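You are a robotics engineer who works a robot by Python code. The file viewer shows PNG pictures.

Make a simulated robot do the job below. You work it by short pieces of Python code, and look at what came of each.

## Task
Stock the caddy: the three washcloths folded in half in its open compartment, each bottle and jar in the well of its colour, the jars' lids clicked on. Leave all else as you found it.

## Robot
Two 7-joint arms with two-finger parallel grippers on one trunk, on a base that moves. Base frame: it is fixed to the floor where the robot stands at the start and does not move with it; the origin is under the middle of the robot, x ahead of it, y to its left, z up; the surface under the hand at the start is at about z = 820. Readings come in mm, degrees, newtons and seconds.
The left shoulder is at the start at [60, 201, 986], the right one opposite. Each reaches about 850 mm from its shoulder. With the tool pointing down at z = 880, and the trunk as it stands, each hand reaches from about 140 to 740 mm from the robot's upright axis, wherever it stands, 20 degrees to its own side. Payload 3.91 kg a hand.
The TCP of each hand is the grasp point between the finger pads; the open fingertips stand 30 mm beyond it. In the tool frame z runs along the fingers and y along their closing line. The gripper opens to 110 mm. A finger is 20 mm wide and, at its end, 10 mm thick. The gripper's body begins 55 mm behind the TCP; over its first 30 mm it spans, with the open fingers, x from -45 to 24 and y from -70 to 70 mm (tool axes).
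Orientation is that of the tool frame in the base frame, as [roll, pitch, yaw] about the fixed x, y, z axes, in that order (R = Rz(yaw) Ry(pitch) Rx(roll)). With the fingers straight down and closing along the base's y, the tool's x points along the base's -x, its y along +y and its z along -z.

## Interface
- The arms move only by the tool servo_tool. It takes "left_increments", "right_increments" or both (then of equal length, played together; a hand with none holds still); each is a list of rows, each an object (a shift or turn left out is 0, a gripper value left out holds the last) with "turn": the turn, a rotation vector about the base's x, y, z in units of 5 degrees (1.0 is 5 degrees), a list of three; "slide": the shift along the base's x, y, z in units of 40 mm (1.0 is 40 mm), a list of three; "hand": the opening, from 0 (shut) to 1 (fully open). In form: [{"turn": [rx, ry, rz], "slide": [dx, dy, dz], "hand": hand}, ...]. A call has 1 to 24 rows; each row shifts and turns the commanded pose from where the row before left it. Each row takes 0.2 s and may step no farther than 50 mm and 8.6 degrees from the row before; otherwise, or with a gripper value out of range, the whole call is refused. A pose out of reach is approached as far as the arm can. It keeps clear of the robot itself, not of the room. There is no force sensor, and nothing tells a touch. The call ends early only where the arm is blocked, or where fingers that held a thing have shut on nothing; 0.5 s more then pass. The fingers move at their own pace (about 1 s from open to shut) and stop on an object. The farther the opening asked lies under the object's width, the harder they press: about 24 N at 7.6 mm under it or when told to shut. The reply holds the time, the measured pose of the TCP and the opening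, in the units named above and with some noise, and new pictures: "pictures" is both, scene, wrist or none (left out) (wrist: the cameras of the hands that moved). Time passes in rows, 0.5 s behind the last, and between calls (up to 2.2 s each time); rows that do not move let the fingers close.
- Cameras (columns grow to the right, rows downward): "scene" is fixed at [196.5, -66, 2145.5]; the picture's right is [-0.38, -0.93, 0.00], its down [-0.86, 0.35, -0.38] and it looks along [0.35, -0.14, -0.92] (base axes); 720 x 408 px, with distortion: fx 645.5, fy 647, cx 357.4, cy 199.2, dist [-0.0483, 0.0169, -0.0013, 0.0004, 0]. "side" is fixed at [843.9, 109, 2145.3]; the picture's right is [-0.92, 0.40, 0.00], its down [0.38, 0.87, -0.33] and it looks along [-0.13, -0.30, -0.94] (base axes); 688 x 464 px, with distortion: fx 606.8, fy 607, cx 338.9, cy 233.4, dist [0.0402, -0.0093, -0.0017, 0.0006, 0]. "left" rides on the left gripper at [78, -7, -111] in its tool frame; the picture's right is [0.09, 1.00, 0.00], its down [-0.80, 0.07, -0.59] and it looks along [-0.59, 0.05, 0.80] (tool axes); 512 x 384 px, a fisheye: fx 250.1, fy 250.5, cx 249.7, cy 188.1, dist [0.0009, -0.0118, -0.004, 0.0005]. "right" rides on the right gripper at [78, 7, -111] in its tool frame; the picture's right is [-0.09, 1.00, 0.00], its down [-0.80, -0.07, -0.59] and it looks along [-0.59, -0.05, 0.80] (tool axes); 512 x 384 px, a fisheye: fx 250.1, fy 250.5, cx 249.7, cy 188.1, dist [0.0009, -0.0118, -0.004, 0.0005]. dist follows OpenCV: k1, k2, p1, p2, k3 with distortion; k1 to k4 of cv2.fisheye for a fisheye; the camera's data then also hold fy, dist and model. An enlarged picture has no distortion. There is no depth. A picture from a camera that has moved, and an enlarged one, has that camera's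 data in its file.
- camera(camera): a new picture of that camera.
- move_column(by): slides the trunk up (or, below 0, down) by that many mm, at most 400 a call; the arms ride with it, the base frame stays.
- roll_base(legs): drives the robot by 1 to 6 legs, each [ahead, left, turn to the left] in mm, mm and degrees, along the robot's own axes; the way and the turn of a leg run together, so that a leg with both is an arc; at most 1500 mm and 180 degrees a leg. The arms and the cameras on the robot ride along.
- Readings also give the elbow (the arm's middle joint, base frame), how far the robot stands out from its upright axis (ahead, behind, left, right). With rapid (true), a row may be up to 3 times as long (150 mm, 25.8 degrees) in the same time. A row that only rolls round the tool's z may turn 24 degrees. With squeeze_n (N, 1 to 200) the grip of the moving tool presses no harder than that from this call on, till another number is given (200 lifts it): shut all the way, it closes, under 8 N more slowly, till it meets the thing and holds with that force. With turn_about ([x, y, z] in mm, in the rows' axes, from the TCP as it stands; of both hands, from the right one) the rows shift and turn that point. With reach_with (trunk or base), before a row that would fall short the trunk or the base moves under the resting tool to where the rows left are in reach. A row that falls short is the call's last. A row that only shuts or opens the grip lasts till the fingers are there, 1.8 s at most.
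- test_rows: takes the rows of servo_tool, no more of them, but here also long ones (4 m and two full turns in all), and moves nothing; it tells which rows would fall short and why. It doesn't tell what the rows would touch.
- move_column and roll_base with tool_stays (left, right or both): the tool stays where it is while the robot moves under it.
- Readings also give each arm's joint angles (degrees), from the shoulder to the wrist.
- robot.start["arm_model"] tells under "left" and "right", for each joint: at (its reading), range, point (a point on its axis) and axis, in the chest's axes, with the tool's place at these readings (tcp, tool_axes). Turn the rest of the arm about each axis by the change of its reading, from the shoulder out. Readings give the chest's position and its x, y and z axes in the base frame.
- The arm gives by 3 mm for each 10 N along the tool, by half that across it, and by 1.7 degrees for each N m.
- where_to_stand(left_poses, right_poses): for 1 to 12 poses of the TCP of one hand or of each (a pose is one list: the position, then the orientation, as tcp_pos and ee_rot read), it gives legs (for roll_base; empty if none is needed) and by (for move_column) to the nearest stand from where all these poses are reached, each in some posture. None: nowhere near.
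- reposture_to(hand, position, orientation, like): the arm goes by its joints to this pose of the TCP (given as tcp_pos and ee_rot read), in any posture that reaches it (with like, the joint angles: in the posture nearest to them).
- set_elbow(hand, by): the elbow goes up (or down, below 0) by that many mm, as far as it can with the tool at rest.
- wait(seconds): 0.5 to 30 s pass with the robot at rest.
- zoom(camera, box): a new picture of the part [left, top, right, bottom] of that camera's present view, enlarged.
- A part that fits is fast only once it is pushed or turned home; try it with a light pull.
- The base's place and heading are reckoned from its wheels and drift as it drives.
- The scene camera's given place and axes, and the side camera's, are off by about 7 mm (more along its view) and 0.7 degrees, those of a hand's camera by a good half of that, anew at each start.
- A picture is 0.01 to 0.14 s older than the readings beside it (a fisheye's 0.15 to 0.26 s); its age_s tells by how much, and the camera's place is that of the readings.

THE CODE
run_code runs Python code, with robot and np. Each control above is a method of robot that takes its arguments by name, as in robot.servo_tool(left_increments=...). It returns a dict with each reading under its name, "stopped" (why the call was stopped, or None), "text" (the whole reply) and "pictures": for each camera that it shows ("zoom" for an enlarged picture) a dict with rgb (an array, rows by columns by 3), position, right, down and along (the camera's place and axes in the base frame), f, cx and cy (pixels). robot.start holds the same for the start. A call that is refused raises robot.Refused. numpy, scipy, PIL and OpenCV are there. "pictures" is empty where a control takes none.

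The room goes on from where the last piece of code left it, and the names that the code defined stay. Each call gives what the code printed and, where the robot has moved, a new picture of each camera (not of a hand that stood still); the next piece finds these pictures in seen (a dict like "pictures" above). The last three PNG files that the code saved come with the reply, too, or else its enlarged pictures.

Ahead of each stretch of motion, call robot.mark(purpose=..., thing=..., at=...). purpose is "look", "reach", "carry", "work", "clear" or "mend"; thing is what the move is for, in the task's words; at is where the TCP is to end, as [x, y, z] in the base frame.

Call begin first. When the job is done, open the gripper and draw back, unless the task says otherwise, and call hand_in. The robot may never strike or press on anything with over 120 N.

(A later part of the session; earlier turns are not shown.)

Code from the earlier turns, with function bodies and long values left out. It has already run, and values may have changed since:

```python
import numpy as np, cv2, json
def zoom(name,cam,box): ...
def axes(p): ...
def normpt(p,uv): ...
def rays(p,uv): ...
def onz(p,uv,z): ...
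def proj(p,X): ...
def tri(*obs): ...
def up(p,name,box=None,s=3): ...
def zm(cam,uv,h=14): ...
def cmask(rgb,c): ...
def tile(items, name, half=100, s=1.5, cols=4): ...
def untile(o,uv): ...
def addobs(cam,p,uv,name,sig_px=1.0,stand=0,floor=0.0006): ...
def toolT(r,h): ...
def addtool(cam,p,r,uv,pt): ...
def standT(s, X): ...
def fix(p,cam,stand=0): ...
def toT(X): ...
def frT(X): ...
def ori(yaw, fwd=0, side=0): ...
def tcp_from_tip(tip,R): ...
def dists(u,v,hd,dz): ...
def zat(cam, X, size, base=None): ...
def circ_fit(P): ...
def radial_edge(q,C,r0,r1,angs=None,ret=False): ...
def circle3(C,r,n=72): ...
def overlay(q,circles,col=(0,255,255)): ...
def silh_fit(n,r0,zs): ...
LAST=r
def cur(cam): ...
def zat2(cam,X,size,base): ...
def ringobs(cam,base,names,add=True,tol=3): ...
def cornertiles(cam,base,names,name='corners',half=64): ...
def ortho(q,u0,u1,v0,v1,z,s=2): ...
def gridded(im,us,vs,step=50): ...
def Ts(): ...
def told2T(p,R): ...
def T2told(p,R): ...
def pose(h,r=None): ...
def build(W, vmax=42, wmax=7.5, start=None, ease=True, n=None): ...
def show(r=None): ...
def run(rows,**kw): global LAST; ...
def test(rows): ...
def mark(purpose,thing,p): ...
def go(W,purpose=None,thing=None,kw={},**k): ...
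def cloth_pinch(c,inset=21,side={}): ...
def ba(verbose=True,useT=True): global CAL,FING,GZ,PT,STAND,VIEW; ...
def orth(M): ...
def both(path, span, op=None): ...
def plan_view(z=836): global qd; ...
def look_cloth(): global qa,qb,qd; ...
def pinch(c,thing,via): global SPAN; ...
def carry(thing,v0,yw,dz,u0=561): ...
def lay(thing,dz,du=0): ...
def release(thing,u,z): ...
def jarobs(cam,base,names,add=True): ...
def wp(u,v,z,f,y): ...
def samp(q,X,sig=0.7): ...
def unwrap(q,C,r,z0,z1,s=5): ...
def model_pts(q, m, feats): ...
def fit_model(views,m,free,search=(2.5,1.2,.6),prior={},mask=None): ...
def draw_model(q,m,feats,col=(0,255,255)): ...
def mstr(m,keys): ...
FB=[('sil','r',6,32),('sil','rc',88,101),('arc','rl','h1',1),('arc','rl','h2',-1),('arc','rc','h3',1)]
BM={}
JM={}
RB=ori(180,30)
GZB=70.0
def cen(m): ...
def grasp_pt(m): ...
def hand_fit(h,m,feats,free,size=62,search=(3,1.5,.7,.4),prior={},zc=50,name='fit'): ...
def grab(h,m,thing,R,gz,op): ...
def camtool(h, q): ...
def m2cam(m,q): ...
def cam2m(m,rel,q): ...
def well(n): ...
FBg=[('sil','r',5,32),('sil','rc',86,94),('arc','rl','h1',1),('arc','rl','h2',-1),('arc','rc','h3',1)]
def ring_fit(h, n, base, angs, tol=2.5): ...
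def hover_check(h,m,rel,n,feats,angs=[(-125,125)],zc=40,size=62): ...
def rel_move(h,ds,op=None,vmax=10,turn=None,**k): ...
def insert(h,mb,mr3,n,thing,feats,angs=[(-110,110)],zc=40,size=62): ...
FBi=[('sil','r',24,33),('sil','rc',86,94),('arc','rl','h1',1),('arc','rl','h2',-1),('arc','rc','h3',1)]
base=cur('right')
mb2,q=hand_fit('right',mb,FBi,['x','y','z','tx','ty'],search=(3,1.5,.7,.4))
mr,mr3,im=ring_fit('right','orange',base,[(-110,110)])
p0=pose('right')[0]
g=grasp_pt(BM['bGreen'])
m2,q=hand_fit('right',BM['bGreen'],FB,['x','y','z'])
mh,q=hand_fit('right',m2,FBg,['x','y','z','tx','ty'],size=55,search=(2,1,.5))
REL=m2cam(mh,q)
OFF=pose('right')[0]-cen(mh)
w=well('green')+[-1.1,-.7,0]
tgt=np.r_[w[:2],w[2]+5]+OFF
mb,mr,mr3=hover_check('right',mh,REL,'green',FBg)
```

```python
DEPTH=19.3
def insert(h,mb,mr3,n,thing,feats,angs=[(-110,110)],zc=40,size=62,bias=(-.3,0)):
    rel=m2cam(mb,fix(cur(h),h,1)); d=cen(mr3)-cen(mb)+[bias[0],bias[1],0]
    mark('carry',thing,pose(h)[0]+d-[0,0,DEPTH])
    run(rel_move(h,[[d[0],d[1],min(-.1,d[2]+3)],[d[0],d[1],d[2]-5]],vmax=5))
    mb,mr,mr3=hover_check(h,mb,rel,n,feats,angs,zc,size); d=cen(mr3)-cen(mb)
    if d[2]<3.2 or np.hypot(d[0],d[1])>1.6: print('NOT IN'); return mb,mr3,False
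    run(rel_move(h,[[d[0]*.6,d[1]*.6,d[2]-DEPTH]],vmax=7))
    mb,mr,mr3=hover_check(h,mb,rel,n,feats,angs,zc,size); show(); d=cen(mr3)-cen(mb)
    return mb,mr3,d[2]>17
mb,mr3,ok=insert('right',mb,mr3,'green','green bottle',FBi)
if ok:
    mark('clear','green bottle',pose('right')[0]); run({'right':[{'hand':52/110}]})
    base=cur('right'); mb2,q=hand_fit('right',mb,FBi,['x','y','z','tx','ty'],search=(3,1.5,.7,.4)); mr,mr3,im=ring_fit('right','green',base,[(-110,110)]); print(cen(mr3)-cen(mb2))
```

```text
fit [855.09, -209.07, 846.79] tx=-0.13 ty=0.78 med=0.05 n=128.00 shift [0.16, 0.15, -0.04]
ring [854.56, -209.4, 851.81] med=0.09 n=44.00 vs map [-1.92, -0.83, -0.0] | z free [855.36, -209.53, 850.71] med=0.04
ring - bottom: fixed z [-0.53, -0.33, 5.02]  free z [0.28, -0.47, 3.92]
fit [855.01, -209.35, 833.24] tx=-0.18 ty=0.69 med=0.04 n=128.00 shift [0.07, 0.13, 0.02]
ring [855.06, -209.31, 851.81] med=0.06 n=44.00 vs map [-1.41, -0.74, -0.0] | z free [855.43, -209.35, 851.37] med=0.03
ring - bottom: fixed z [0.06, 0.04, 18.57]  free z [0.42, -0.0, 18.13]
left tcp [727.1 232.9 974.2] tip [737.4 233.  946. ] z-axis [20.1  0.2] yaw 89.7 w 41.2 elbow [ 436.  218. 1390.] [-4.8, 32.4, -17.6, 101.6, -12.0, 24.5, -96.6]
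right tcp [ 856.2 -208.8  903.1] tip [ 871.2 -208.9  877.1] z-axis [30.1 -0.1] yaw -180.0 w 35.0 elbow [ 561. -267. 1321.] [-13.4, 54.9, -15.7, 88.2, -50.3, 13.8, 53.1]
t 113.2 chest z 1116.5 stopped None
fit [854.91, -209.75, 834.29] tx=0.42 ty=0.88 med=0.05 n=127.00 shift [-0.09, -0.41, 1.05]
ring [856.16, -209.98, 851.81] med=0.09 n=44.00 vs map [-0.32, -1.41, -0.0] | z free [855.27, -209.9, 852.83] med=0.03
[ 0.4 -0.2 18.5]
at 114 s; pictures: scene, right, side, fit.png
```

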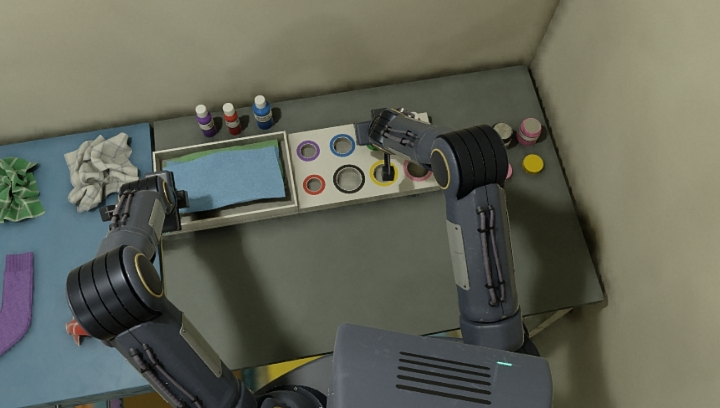

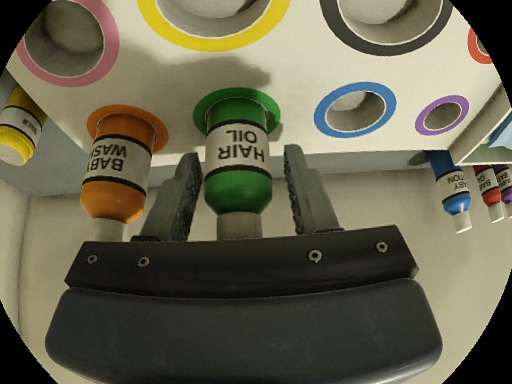

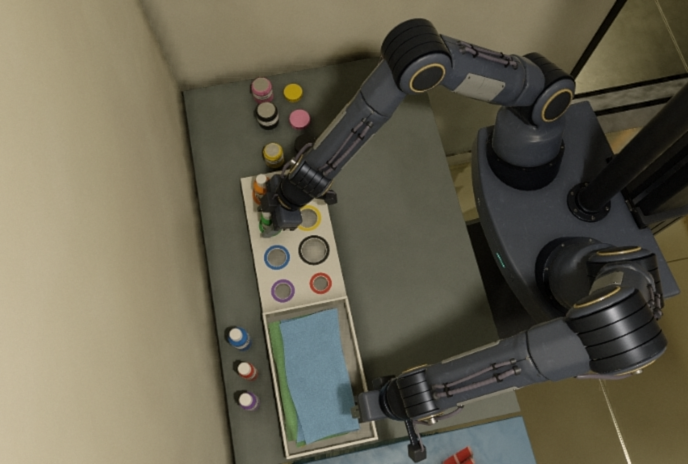

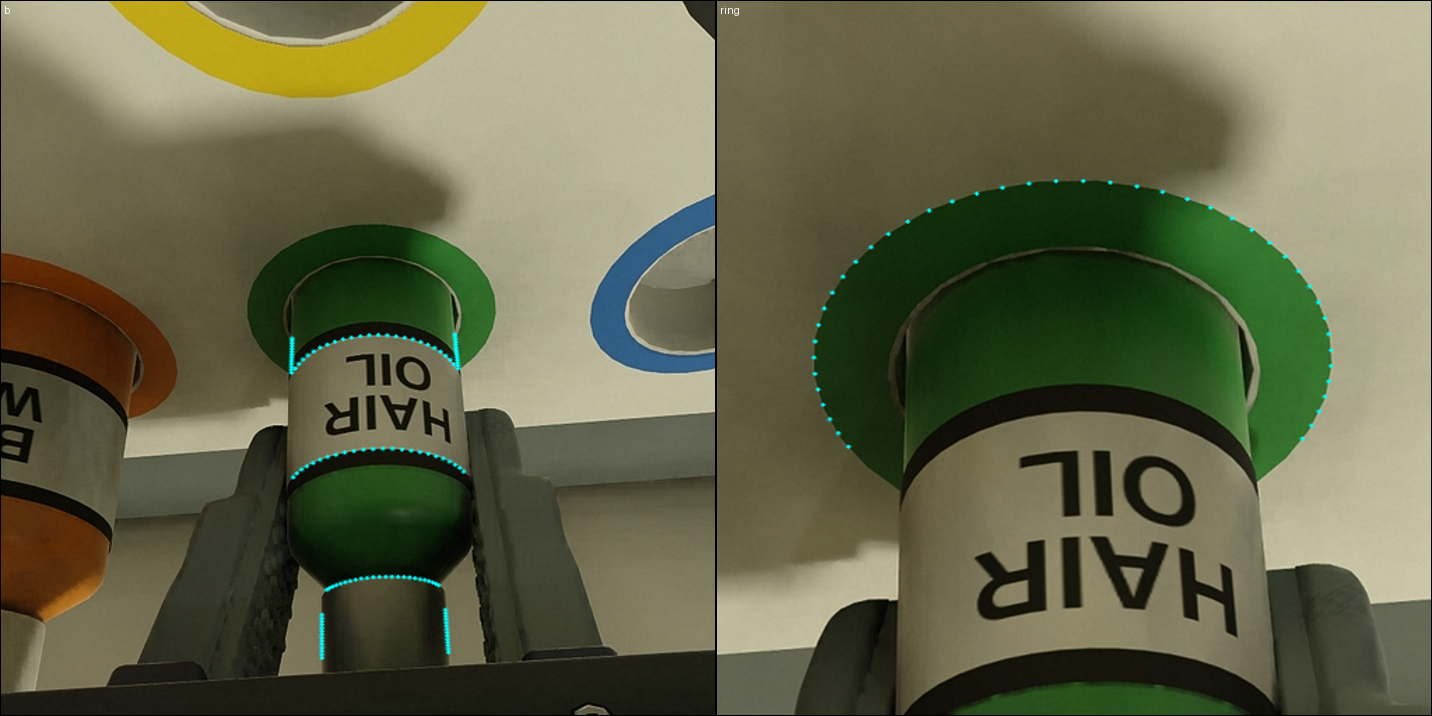

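```python
DEPTH=19.0
p0=pose('right')[0]; mark('clear','green bottle',p0-80*RB[:,2]); run(rel_move('right',[-80*RB[:,2]],vmax=24))
g=grasp_pt(BM['bBlue']); RJ=ori(90); j=cen(JM['jarY'])
W={'right':[((800,-320,1000),ori(112,8),60),((j[0],j[1],985),RJ,62),((j[0],j[1],940),RJ,62)],
   'left':[((815,85,990),ori(158,27),54),(g-115*RB[:,2]+[-10,0,0],RB,56),(g-62*RB[:,2],RB,56)]}
go(W,'reach','blue bottle',vmax=[34,28,18],wmax=7); show()
m2,q=hand_fit('left',BM['bBlue'],FB,['x','y','z'])
_=tile([('b',draw_model(q,m2,FB),None)],'fit',half=256,s=1.2,cols=1)
```

```text
left tcp [931.4  35.4 945.2] tip [946.4  35.4 919.2] z-axis [30.   0.1] yaw 179.8 w 54.3 elbow [ 549.   24. 1267.] [-30.1, 72.6, -41.6, 57.2, 24.5, 32.8, -4.0]
right tcp [ 821.5 -383.   938.6] tip [ 821.8 -382.9  908.6] z-axis [0.6 0.1] yaw 90.1 w 61.0 elbow [ 556. -354. 1314.] [4.3, 49.8, -16.4, 69.2, -8.1, 56.5, 83.8]
t 120.1 chest z 1116.1 stopped None
fit [962.17, 36.06, 821.88] tx=0.00 ty=0.00 med=0.10 n=128.00 shift [-0.16, 1.49, -0.12]
at 120 s; pictures: scene, right, left, side, fit.png
```

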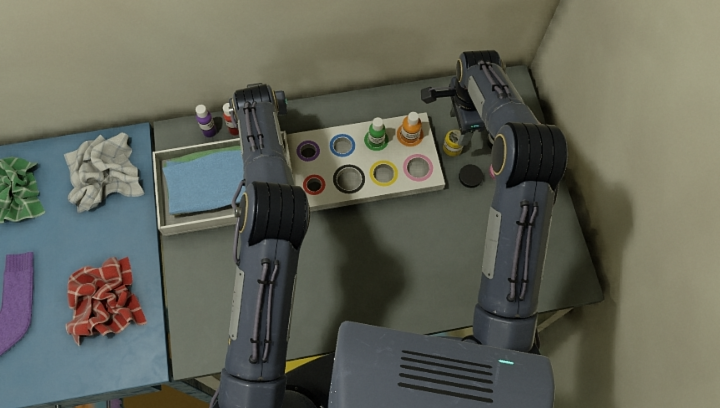

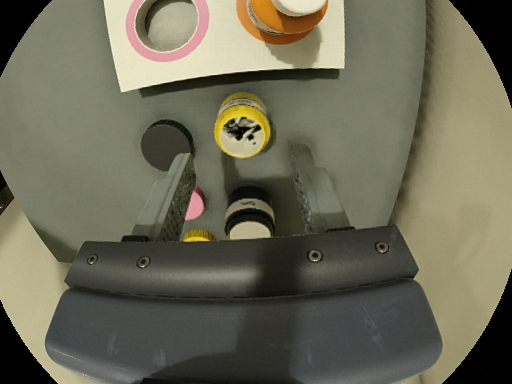

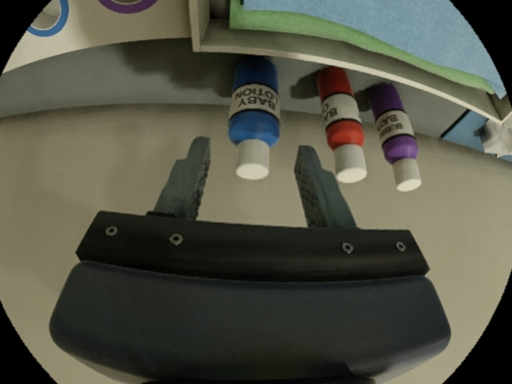

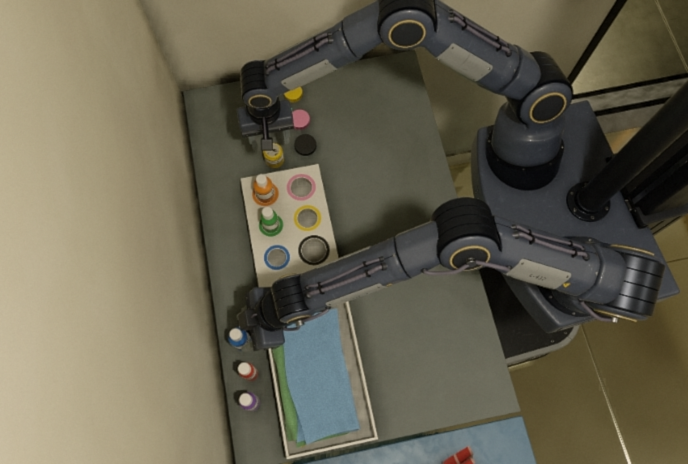

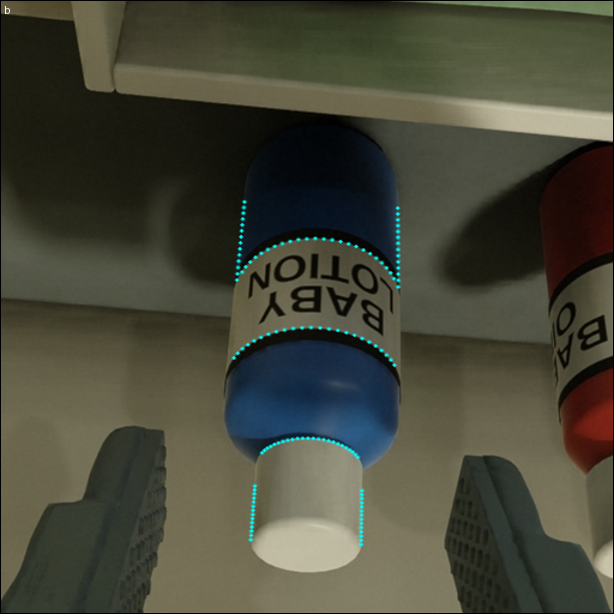

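```python
grab('left',m2,'blue bottle',RB,GZB,54)
mh,q=hand_fit('left',m2,FBg,['x','y','z','tx','ty'],size=55,search=(2,1,.5))
assert abs(LAST['left_width']-38.2)<2 and mh['med']<0.12
REL=m2cam(mh,q); OFF=pose('left')[0]-cen(mh); print(OFF)
w=well('blue')+[-.5,1,0]; tgt=np.r_[w[:2],w[2]+5]+OFF
go({'left':[((961,35,925),RB,0),((945,-15,950),RB,0),((885,-105,948),RB,0),(tgt+[2,2,10],RB,0),(tgt,RB,0)]},'carry','blue bottle',vmax=[20,28,30,24,12]); show()
mb,mr,mr3=hover_check('left',mh,REL,'blue',FBg)
```

```text
left tcp [962.8  35.9 891.5] tip [977.8  36.1 865.5] z-axis [30.   0.3] yaw -179.6 w 38.4 elbow [ 576.   31. 1205.] [-24.0, 82.5, -41.3, 43.7, 24.3, 34.5, -0.8]
right tcp [ 821.5 -383.   938.6] tip [ 821.8 -382.9  908.6] z-axis [0.6 0.1] yaw 90.1 w 61.0 elbow [ 556. -354. 1315.] [4.3, 49.8, -16.4, 69.2, -8.2, 56.5, 83.8]
t 122.5 chest z 1116.1 stopped None
fit [962.82, 34.88, 822.03] tx=-0.88 ty=1.20 med=0.04 n=127.00 shift [0.65, -1.18, 0.15]
[-0.1  1.  69.5]
left tcp [ 855.6 -128.5  926.4] tip [ 870.5 -128.7  900.4] z-axis [29.9 -0.3] yaw -180.0 w 38.4 elbow [ 484.  -86. 1264.] [-51.6, 79.5, -46.3, 65.2, 26.4, 29.9, 14.2]
right tcp [ 821.6 -383.1  938.5] tip [ 821.9 -383.   908.5] z-axis [0.6 0.1] yaw 90.1 w 61.0 elbow [ 556. -354. 1315.] [4.3, 49.9, -16.4, 69.1, -8.2, 56.5, 83.9]
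t 125.0 chest z 1116.6 stopped None
fit [855.44, -129.65, 856.73] tx=-1.04 ty=1.27 med=0.04 n=125.00 shift [-0.02, 0.13, 0.01]
ring [854.32, -130.08, 851.81] med=0.25 n=50.00 vs map [-2.04, 0.47, 0.01] | z free [855.89, -130.05, 849.4] med=0.04
ring - bottom: fixed z [-1.11, -0.43, -4.92]  free z [0.45, -0.4, -7.33]
at 125 s; pictures: scene, left, side, fit.png
```

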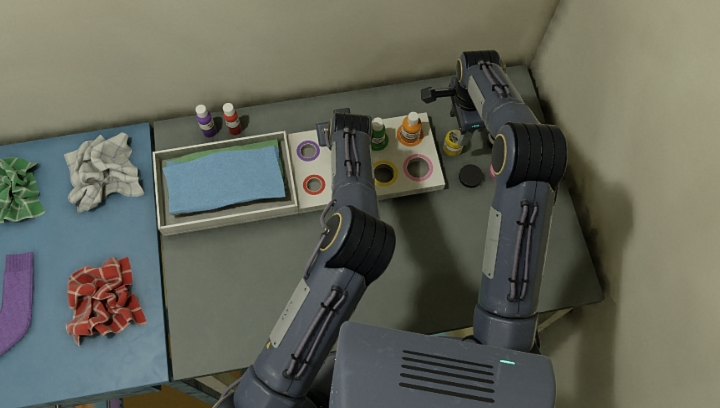

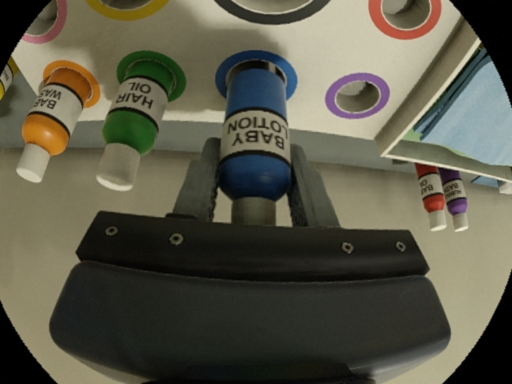

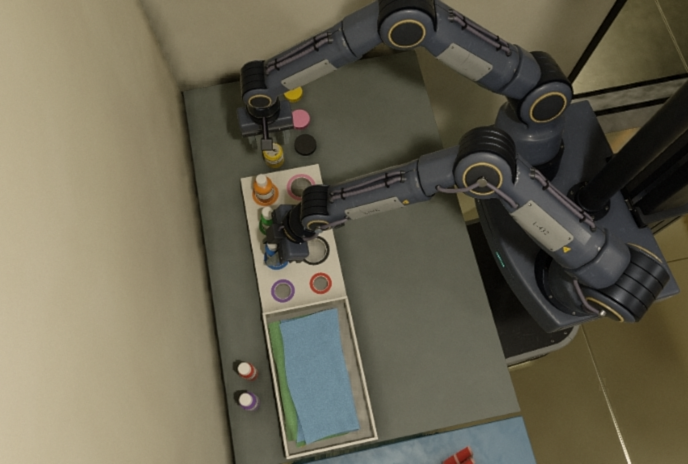

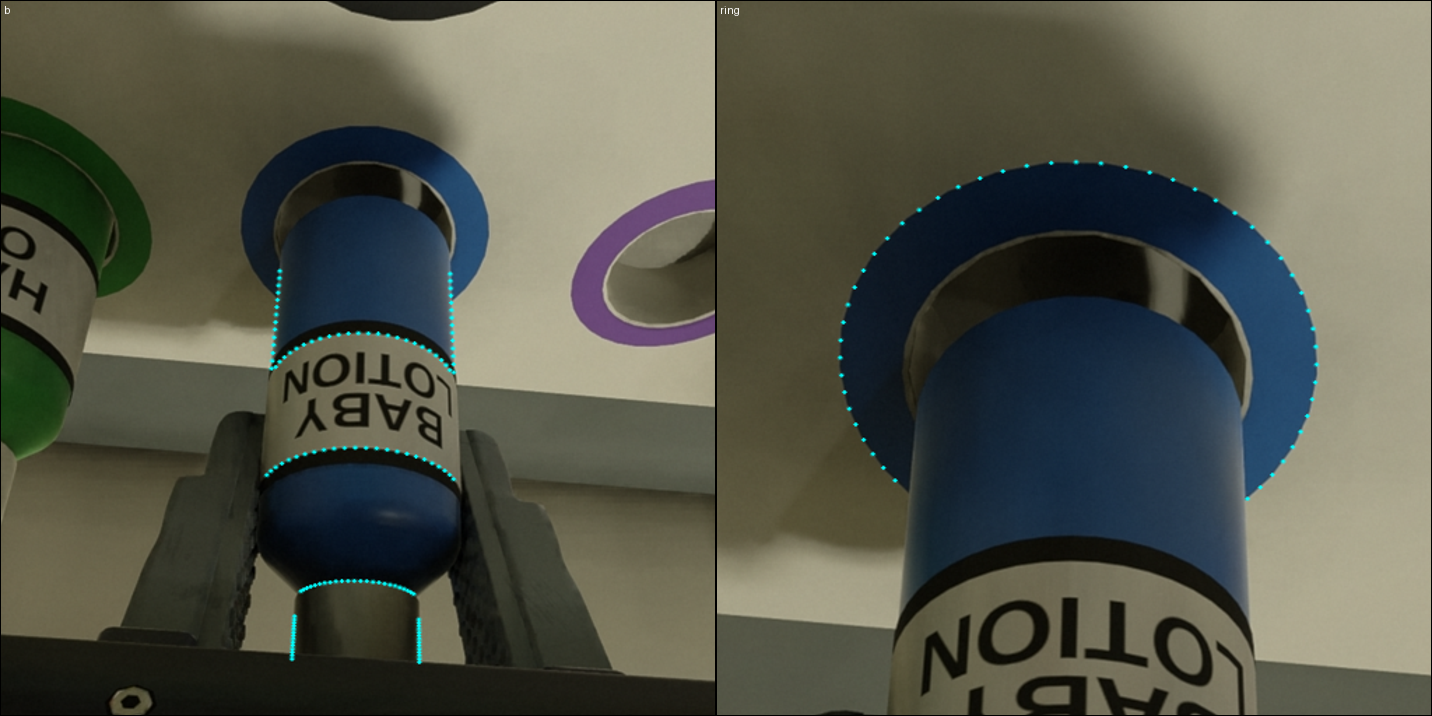

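```python
def put(h,mb,mr3,n,thing,op,feats=FBi,**k):
    mb,mr3,ok=insert(h,mb,mr3,n,thing,feats,**k)
    if not ok: raise RuntimeError('not in')
    mark('clear',thing,pose(h)[0]); run({h:[{'hand':op/110}]})
    base=cur(h); mb2,q=hand_fit(h,mb,feats,['x','y','z','tx','ty'],search=(3,1.5,.7,.4),zc=k.get('zc',40),size=k.get('size',62)); mr,mr3,im=ring_fit(h,n,base,k.get('angs',[(-110,110)])); print('released: ring-bottom',cen(mr3)-cen(mb2))
    return mb2,mr3
mb,mr3=put('left',mb,mr3,'blue','blue bottle',54)
p0=pose('left')[0]; mark('clear','blue bottle',p0-80*RB[:,2]); run(rel_move('left',[-80*RB[:,2]],vmax=24))
g=grasp_pt(BM['bPurple'])+[0,1,0]
go({'left':[((822,-60,992),RB,50),((860,130,995),RB,46),(g-115*RB[:,2]+[-6,0,0],RB,46),(g-62*RB[:,2],RB,46)]},'reach','purple bottle',vmax=[30,38,26,18]); show()
m2,q=hand_fit('left',BM['bPurple'],FB,['x','y','z'])
_=tile([('b',draw_model(q,m2,FB),None)],'fit2',half=256,s=1.2,cols=1)
```

```text
fit [855.89, -129.67, 844.37] tx=-1.04 ty=1.16 med=0.06 n=125.00 shift [0.05, 0.03, 0.06]
ring [856.45, -129.6, 851.81] med=0.06 n=44.00 vs map [0.1, 0.95, 0.01] | z free [856.79, -129.59, 851.33] med=0.02
ring - bottom: fixed z [0.56, 0.06, 7.44]  free z [0.9, 0.08, 6.96]
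fit [856.5, -129.99, 834.07] tx=-1.12 ty=1.15 med=0.05 n=124.00 shift [0.02, -0.05, 0.07]
ring [857.12, -129.92, 851.81] med=0.09 n=44.00 vs map [0.76, 0.64, 0.01] | z free [856.64, -129.96, 852.4] med=0.02
ring - bottom: fixed z [0.62, 0.07, 17.74]  free z [0.15, 0.02, 18.33]
left tcp [ 856.5 -128.7  903.6] tip [ 871.5 -128.9  877.6] z-axis [30.  -0.3] yaw -180.0 w 38.4 elbow [ 491.  -88. 1250.] [-50.4, 81.9, -45.4, 64.5, 26.6, 27.9, 14.5]
right tcp [ 821.3 -383.1  938.7] tip [ 821.6 -383.1  908.7] z-axis [0.6 0.1] yaw 90.1 w 61.0 elbow [ 556. -354. 1315.] [4.3, 49.9, -16.4, 69.2, -8.2, 56.5, 83.8]
t 127.1 chest z 1116.7 stopped None
fit [856.31, -130.48, 833.96] tx=0.33 ty=1.14 med=0.05 n=119.00 shift [-0.18, -0.49, -0.11]
ring [857.24, -130.75, 851.81] med=0.11 n=44.00 vs map [0.89, -0.19, 0.01] | z free [856.54, -130.87, 852.66] med=0.03
released: ring-bottom [ 0.2 -0.4 18.7]
left tcp [930.6 165.9 945.4] tip [945.7 165.9 919.5] z-axis [30.2  0.1] yaw 179.7 w 45.4 elbow [ 558.  115. 1279.] [-15.4, 64.9, -34.0, 59.5, 22.4, 30.8, -18.4]
right tcp [ 821.5 -382.4  938.9] tip [ 821.8 -382.4  908.9] z-axis [0.6 0. ] yaw 90.1 w 61.0 elbow [ 555. -355. 1314.] [4.3, 49.8, -16.4, 69.2, -8.2, 56.6, 83.8]
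t 132.8 chest z 1115.5 stopped None
fit [962.81, 164.93, 821.64] tx=0.00 ty=0.00 med=0.09 n=128.00 shift [0.95, 0.59, -0.36]
at 133 s; pictures: scene, left, side, fit.png, fit2.png
```

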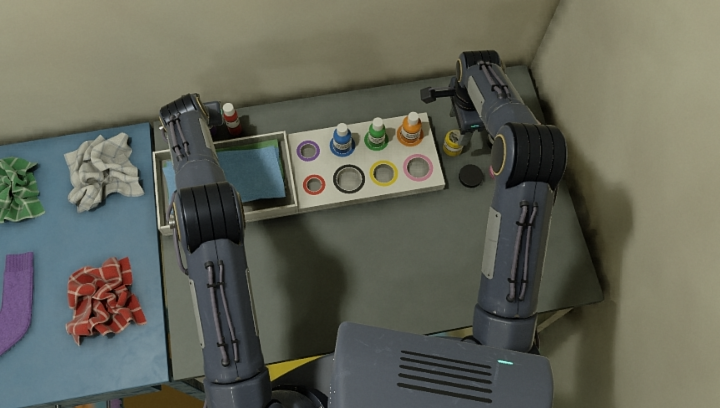

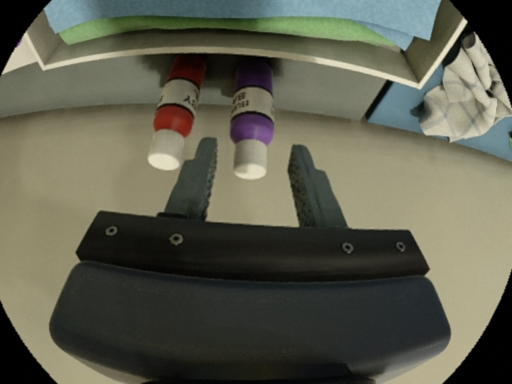

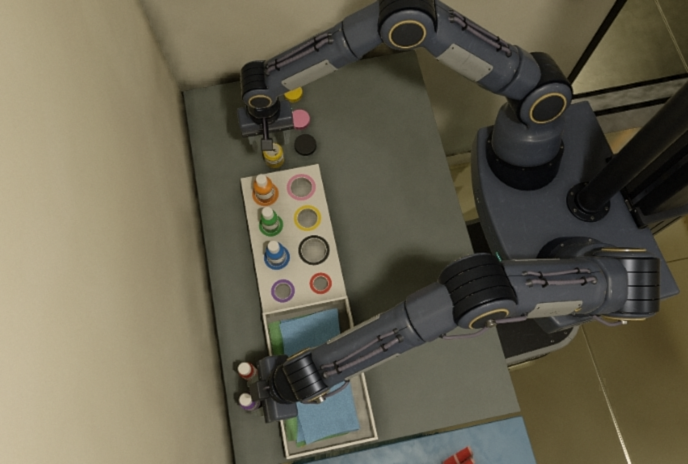

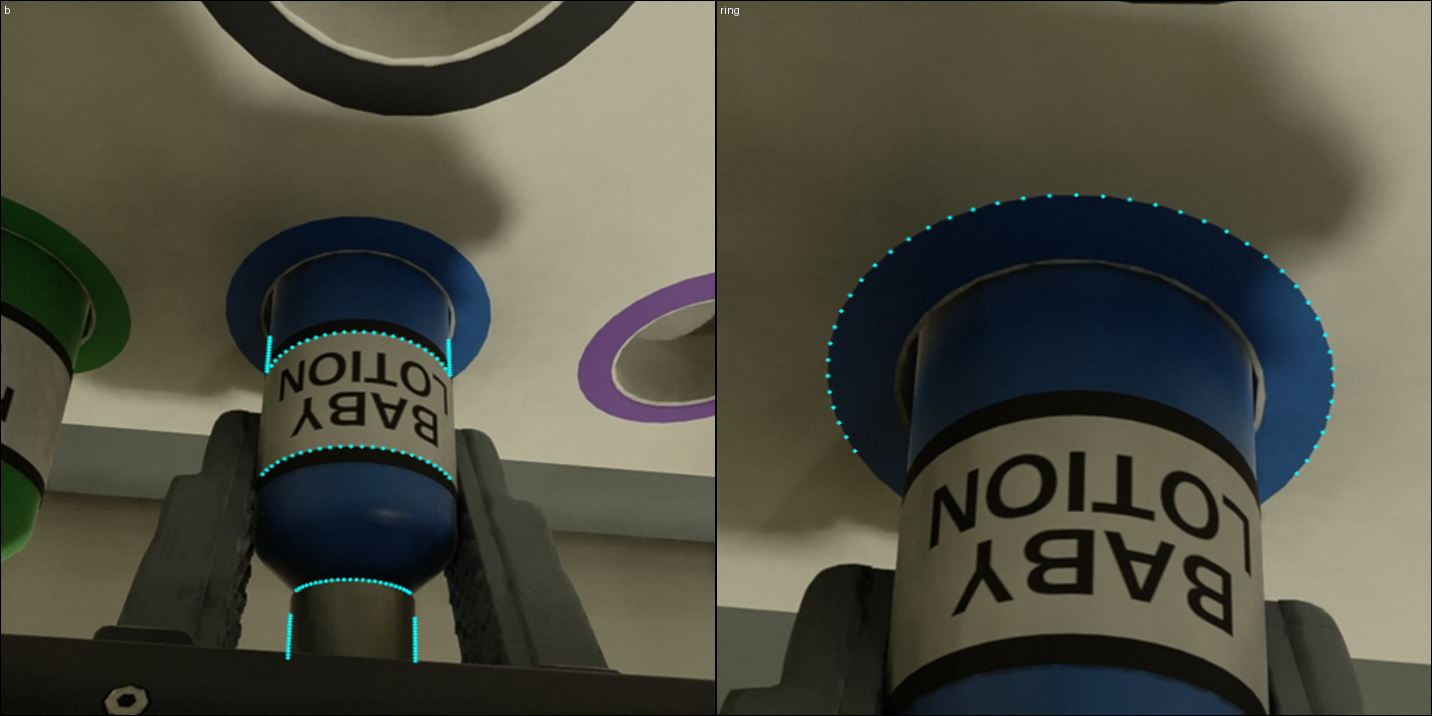

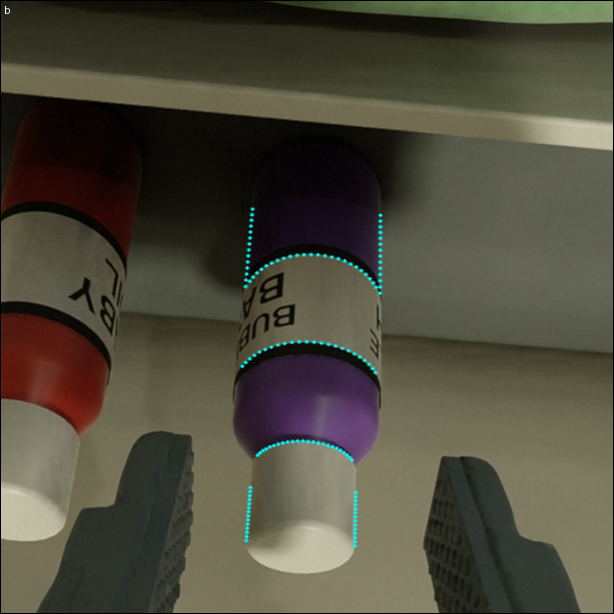

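```python
grab('left',m2,'purple bottle',RB,GZB,45)
mh,q=hand_fit('left',m2,FBg,['x','y','z','tx','ty'],size=55,search=(2,1,.5))
assert abs(LAST['left_width']-32.2)<2 and mh['med']<0.12
REL=m2cam(mh,q); OFF=pose('left')[0]-cen(mh); print(OFF)
w=well('purple')+[0,.6,0]; tgt=np.r_[w[:2],w[2]+5]+OFF
go({'left':[((960,165,935),RB,0),((905,158,958),RB,0),((866,80,960),RB,0),(tgt+[0,9,28],RB,0),(tgt,RB,0)]},'carry','purple bottle',vmax=[22,28,34,34,14]); show()
mb,mr,mr3=hover_check('left',mh,REL,'purple',FBg)
```

```text
left tcp [962.9 164.5 891.2] tip [977.8 164.3 865.2] z-axis [29.8 -0.2] yaw -179.9 w 31.9 elbow [ 585.  120. 1214.] [-10.1, 75.6, -33.0, 45.3, 22.6, 33.5, -16.0]
right tcp [ 821.5 -382.4  938.8] tip [ 821.8 -382.4  908.8] z-axis [0.6 0. ] yaw 90.1 w 61.0 elbow [ 555. -355. 1314.] [4.3, 49.8, -16.4, 69.2, -8.2, 56.6, 83.8]
t 135.2 chest z 1115.5 stopped None
fit [962.71, 164.73, 821.85] tx=0.15 ty=0.92 med=0.04 n=125.00 shift [-0.11, -0.2, 0.21]
[ 0.2 -0.3 69.4]
left tcp [856.3 -52.3 927. ] tip [871.4 -52.2 901.1] z-axis [30.2  0.2] yaw 179.9 w 31.9 elbow [ 501.  -41. 1293.] [-45.3, 72.1, -42.3, 74.3, 24.4, 22.9, 5.1]
right tcp [ 821.5 -382.8  938.6] tip [ 821.8 -382.7  908.6] z-axis [0.6 0.1] yaw 90.1 w 61.0 elbow [ 556. -354. 1315.] [4.3, 49.9, -16.4, 69.2, -8.1, 56.5, 83.9]
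t 138.5 chest z 1116.5 stopped None
fit [856.65, -51.64, 857.5] tx=0.41 ty=0.36 med=0.06 n=125.00 shift [-0.13, -0.17, 0.04]
ring [857.11, -51.87, 851.81] med=0.07 n=50.00 vs map [0.8, 0.68, 0.03] | z free [856.76, -51.91, 852.3] med=0.03
ring - bottom: fixed z [0.46, -0.23, -5.69]  free z [0.11, -0.27, -5.21]
at 138 s; pictures: scene, left, side, fit.png
```

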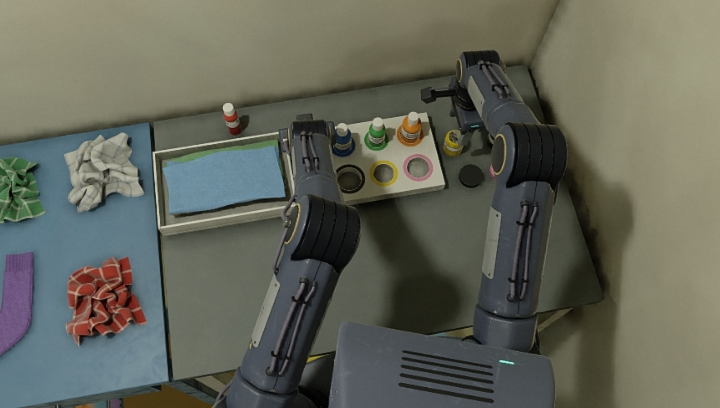

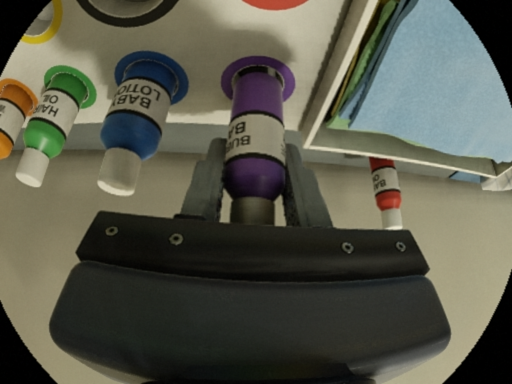

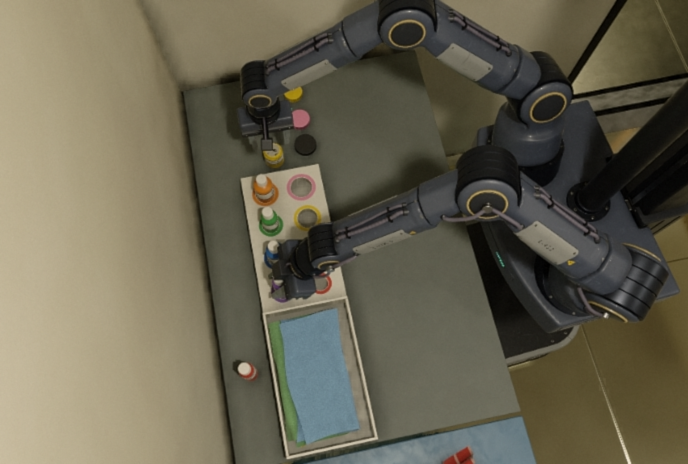

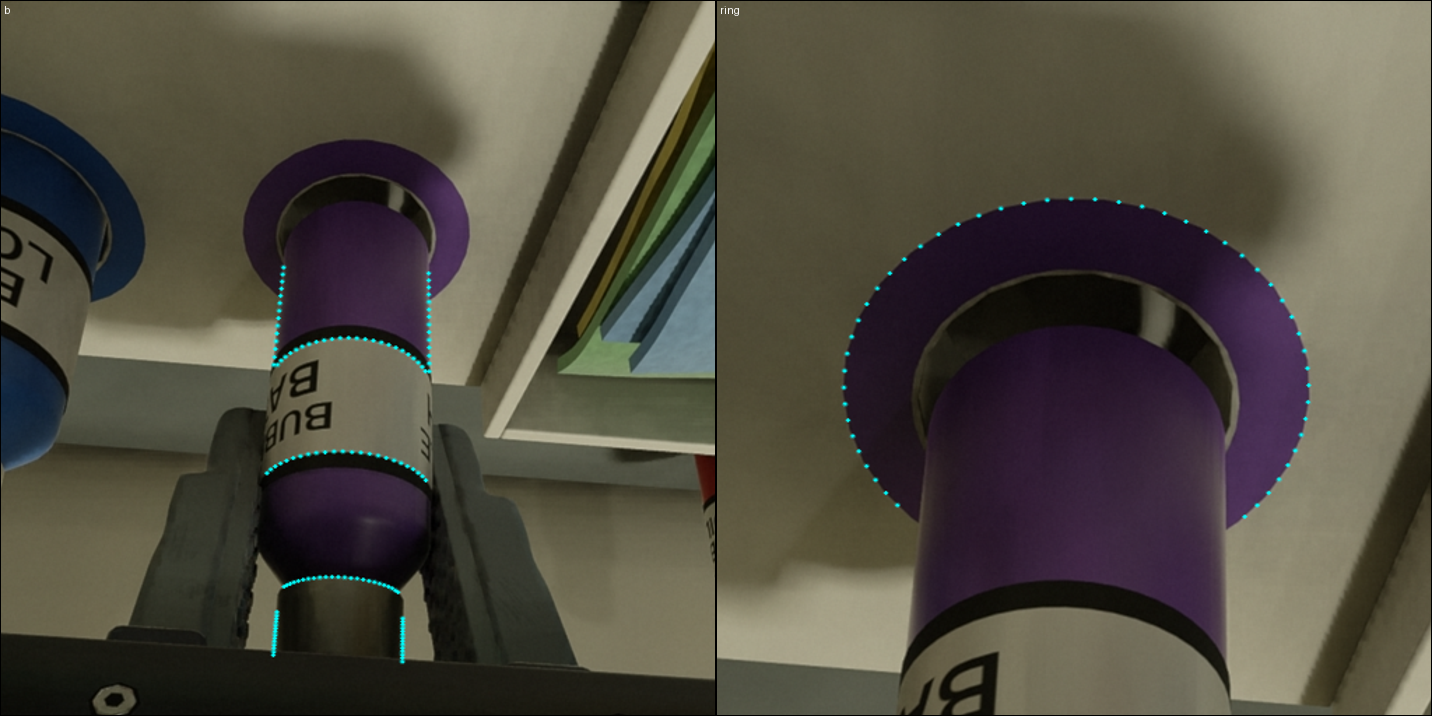

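```python
mb,mr3=put('left',mb,mr3,'purple','purple bottle',48,bias=(0,0))
p0=pose('left')[0]; mark('clear','purple bottle',p0-80*RB[:,2]); run(rel_move('left',[-80*RB[:,2]],vmax=24))
g=grasp_pt(BM['bRed'])+[.5,.7,0]
go({'left':[((826,10,992),RB,46),(g-115*RB[:,2]+[-10,-4,0],RB,46),(g-62*RB[:,2],RB,46)]},'reach','red bottle',vmax=[30,32,18]); show()
m2,q=hand_fit('left',BM['bRed'],FB,['x','y','z'])
_=tile([('b',draw_model(q,m2,FB),None)],'fit2',half=256,s=1.2,cols=1)
```

```text
fit [856.94, -52.27, 846.98] tx=0.41 ty=0.32 med=0.06 n=126.00 shift [0.11, 0.02, -0.06]
ring [856.06, -51.34, 851.81] med=0.05 n=44.00 vs map [-0.26, 1.21, 0.03] | z free [856.59, -51.3, 851.08] med=0.03
ring - bottom: fixed z [-0.88, 0.93, 4.83]  free z [-0.34, 0.97, 4.09]
fit [856.79, -51.48, 833.98] tx=0.59 ty=0.24 med=0.06 n=125.00 shift [0.06, 0.34, 0.02]
ring [857.03, -51.92, 851.81] med=0.05 n=44.00 vs map [0.72, 0.64, 0.03] | z free [856.73, -51.94, 852.18] med=0.03
ring - bottom: fixed z [0.24, -0.43, 17.83]  free z [-0.07, -0.46, 18.2]
left tcp [856.4 -52.4 903.3] tip [871.6 -52.3 877.4] z-axis [30.3  0.1] yaw 179.8 w 31.9 elbow [ 510.  -42. 1279.] [-43.8, 74.4, -41.0, 73.9, 24.7, 20.4, 5.1]
right tcp [ 821.3 -382.8  938.8] tip [ 821.6 -382.8  908.8] z-axis [0.6 0.1] yaw 90.1 w 61.0 elbow [ 556. -354. 1315.] [4.3, 49.9, -16.4, 69.2, -8.1, 56.5, 83.9]
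t 140.7 chest z 1116.6 stopped None
fit [856.7, -51.5, 833.71] tx=0.26 ty=1.09 med=0.06 n=116.00 shift [-0.09, -0.02, -0.27]
ring [857.09, -51.8, 851.81] med=0.03 n=44.00 vs map [0.77, 0.75, 0.03] | z free [856.86, -51.82, 852.08] med=0.03
released: ring-bottom [ 0.2 -0.3 18.4]
left tcp [924.7 106.6 945.7] tip [939.7 106.7 919.7] z-axis [30.1  0.1] yaw 179.8 w 44.8 elbow [ 552.   72. 1282.] [-23.3, 66.9, -37.7, 62.0, 23.8, 29.8, -12.7]
right tcp [ 821.4 -382.5  938.9] tip [ 821.7 -382.5  908.9] z-axis [0.6 0. ] yaw 90.1 w 61.0 elbow [ 555. -355. 1314.] [4.2, 49.7, -16.4, 69.2, -8.2, 56.6, 83.8]
t 145.5 chest z 1115.2 stopped None
fit [956.66, 105.51, 821.63] tx=0.00 ty=0.00 med=0.10 n=128.00 shift [1.15, 0.36, -0.37]
at 145 s; pictures: scene, left, side, fit.png, fit2.png
```

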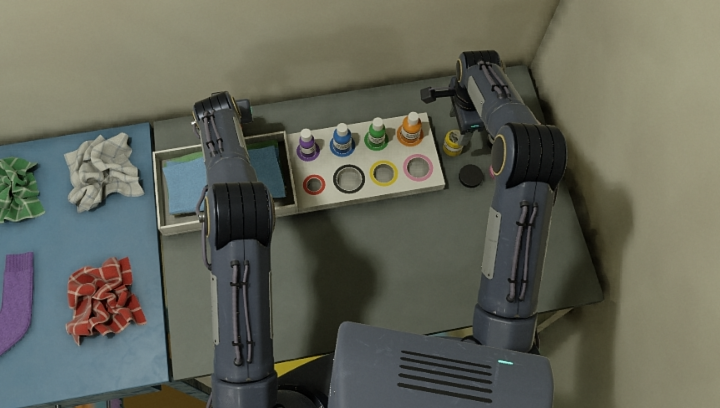

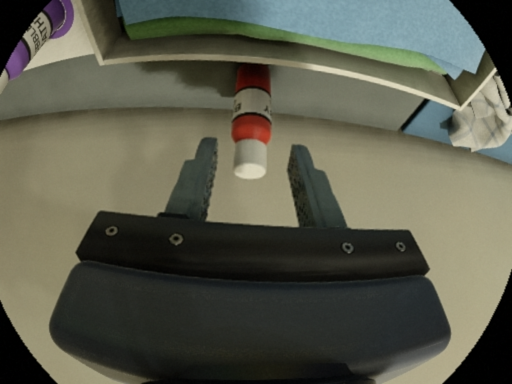

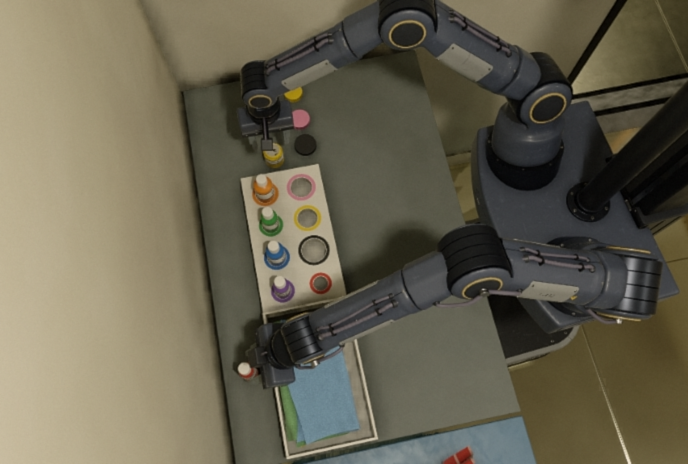

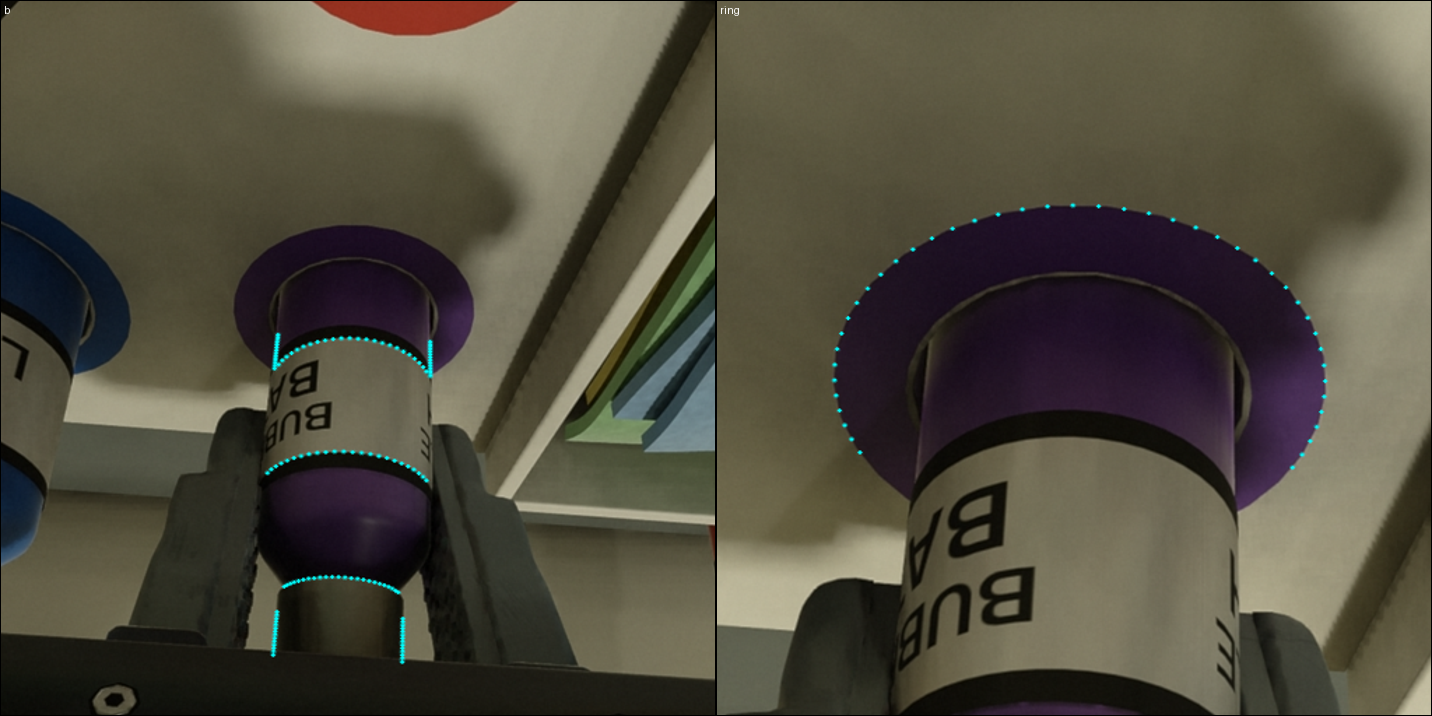

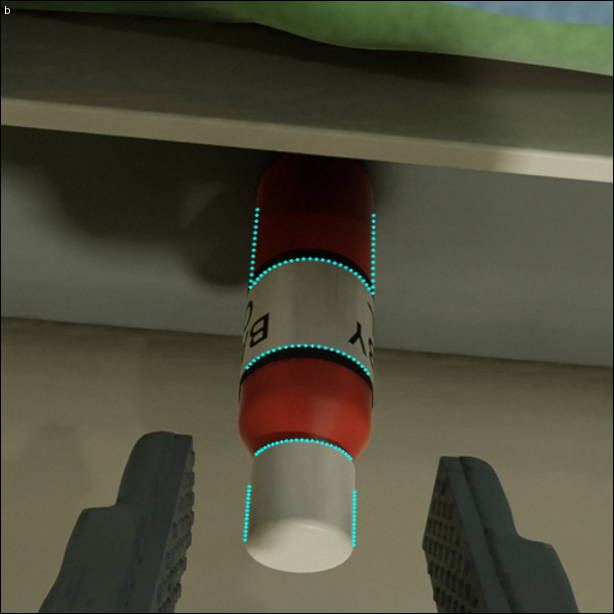

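```python
grab('left',m2,'red bottle',RB,GZB,45)
mh,q=hand_fit('left',m2,FBg,['x','y','z','tx','ty'],size=55,search=(2,1,.5))
assert abs(LAST['left_width']-29.2)<2 and mh['med']<0.12
REL=m2cam(mh,q); OFF=pose('left')[0]-cen(mh); print(OFF)
w=well('red')+[.3,.6,0]; tgt=np.r_[w[:2],w[2]+5]+OFF
go({'left':[((954,105,936),RB,0),((900,97,958),RB,0),((800,35,960),RB,0),(tgt+[0,9,28],RB,0),(tgt,RB,0)]},'carry','red bottle',vmax=[22,28,34,32,14]); show()
mb,mr,mr3=hover_check('left',mh,REL,'red',FBg)
```

```text
left tcp [956.6 105.5 891.4] tip [971.6 105.4 865.4] z-axis [29.8 -0.1] yaw -179.9 w 28.8 elbow [ 580.   77. 1221.] [-17.6, 77.0, -36.6, 48.8, 24.0, 31.7, -10.5]
right tcp [ 821.5 -382.5  938.7] tip [ 821.8 -382.5  908.7] z-axis [0.6 0. ] yaw 90.1 w 61.0 elbow [ 555. -355. 1314.] [4.2, 49.7, -16.4, 69.2, -8.2, 56.6, 83.8]
t 147.8 chest z 1115.2 stopped None
fit [955.04, 106.0, 821.89] tx=0.39 ty=0.87 med=0.06 n=125.00 shift [-1.62, 0.49, 0.26]
[ 1.6 -0.5 69.5]
left tcp [774.7 -53.  926. ] tip [789.8 -53.1 900.1] z-axis [30.2 -0.1] yaw -179.8 w 28.8 elbow [ 457.  -49. 1333.] [-53.7, 65.4, -41.8, 94.3, 29.6, 12.5, 1.1]
right tcp [ 821.5 -382.8  938.6] tip [ 821.8 -382.7  908.6] z-axis [0.6 0.1] yaw 90.1 w 61.0 elbow [ 556. -354. 1314.] [4.3, 49.9, -16.4, 69.1, -8.1, 56.6, 83.9]
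t 151.0 chest z 1115.8 stopped None
fit [773.62, -52.59, 856.46] tx=0.27 ty=0.46 med=0.06 n=125.00 shift [0.07, -0.07, -0.07]
ring [772.1, -52.03, 851.81] med=0.13 n=50.00 vs map [-0.23, 0.6, -0.0] | z free [773.2, -52.01, 850.22] med=0.04
ring - bottom: fixed z [-1.52, 0.56, -4.65]  free z [-0.43, 0.59, -6.23]
at 151 s; pictures: scene, left, side, fit.png
```

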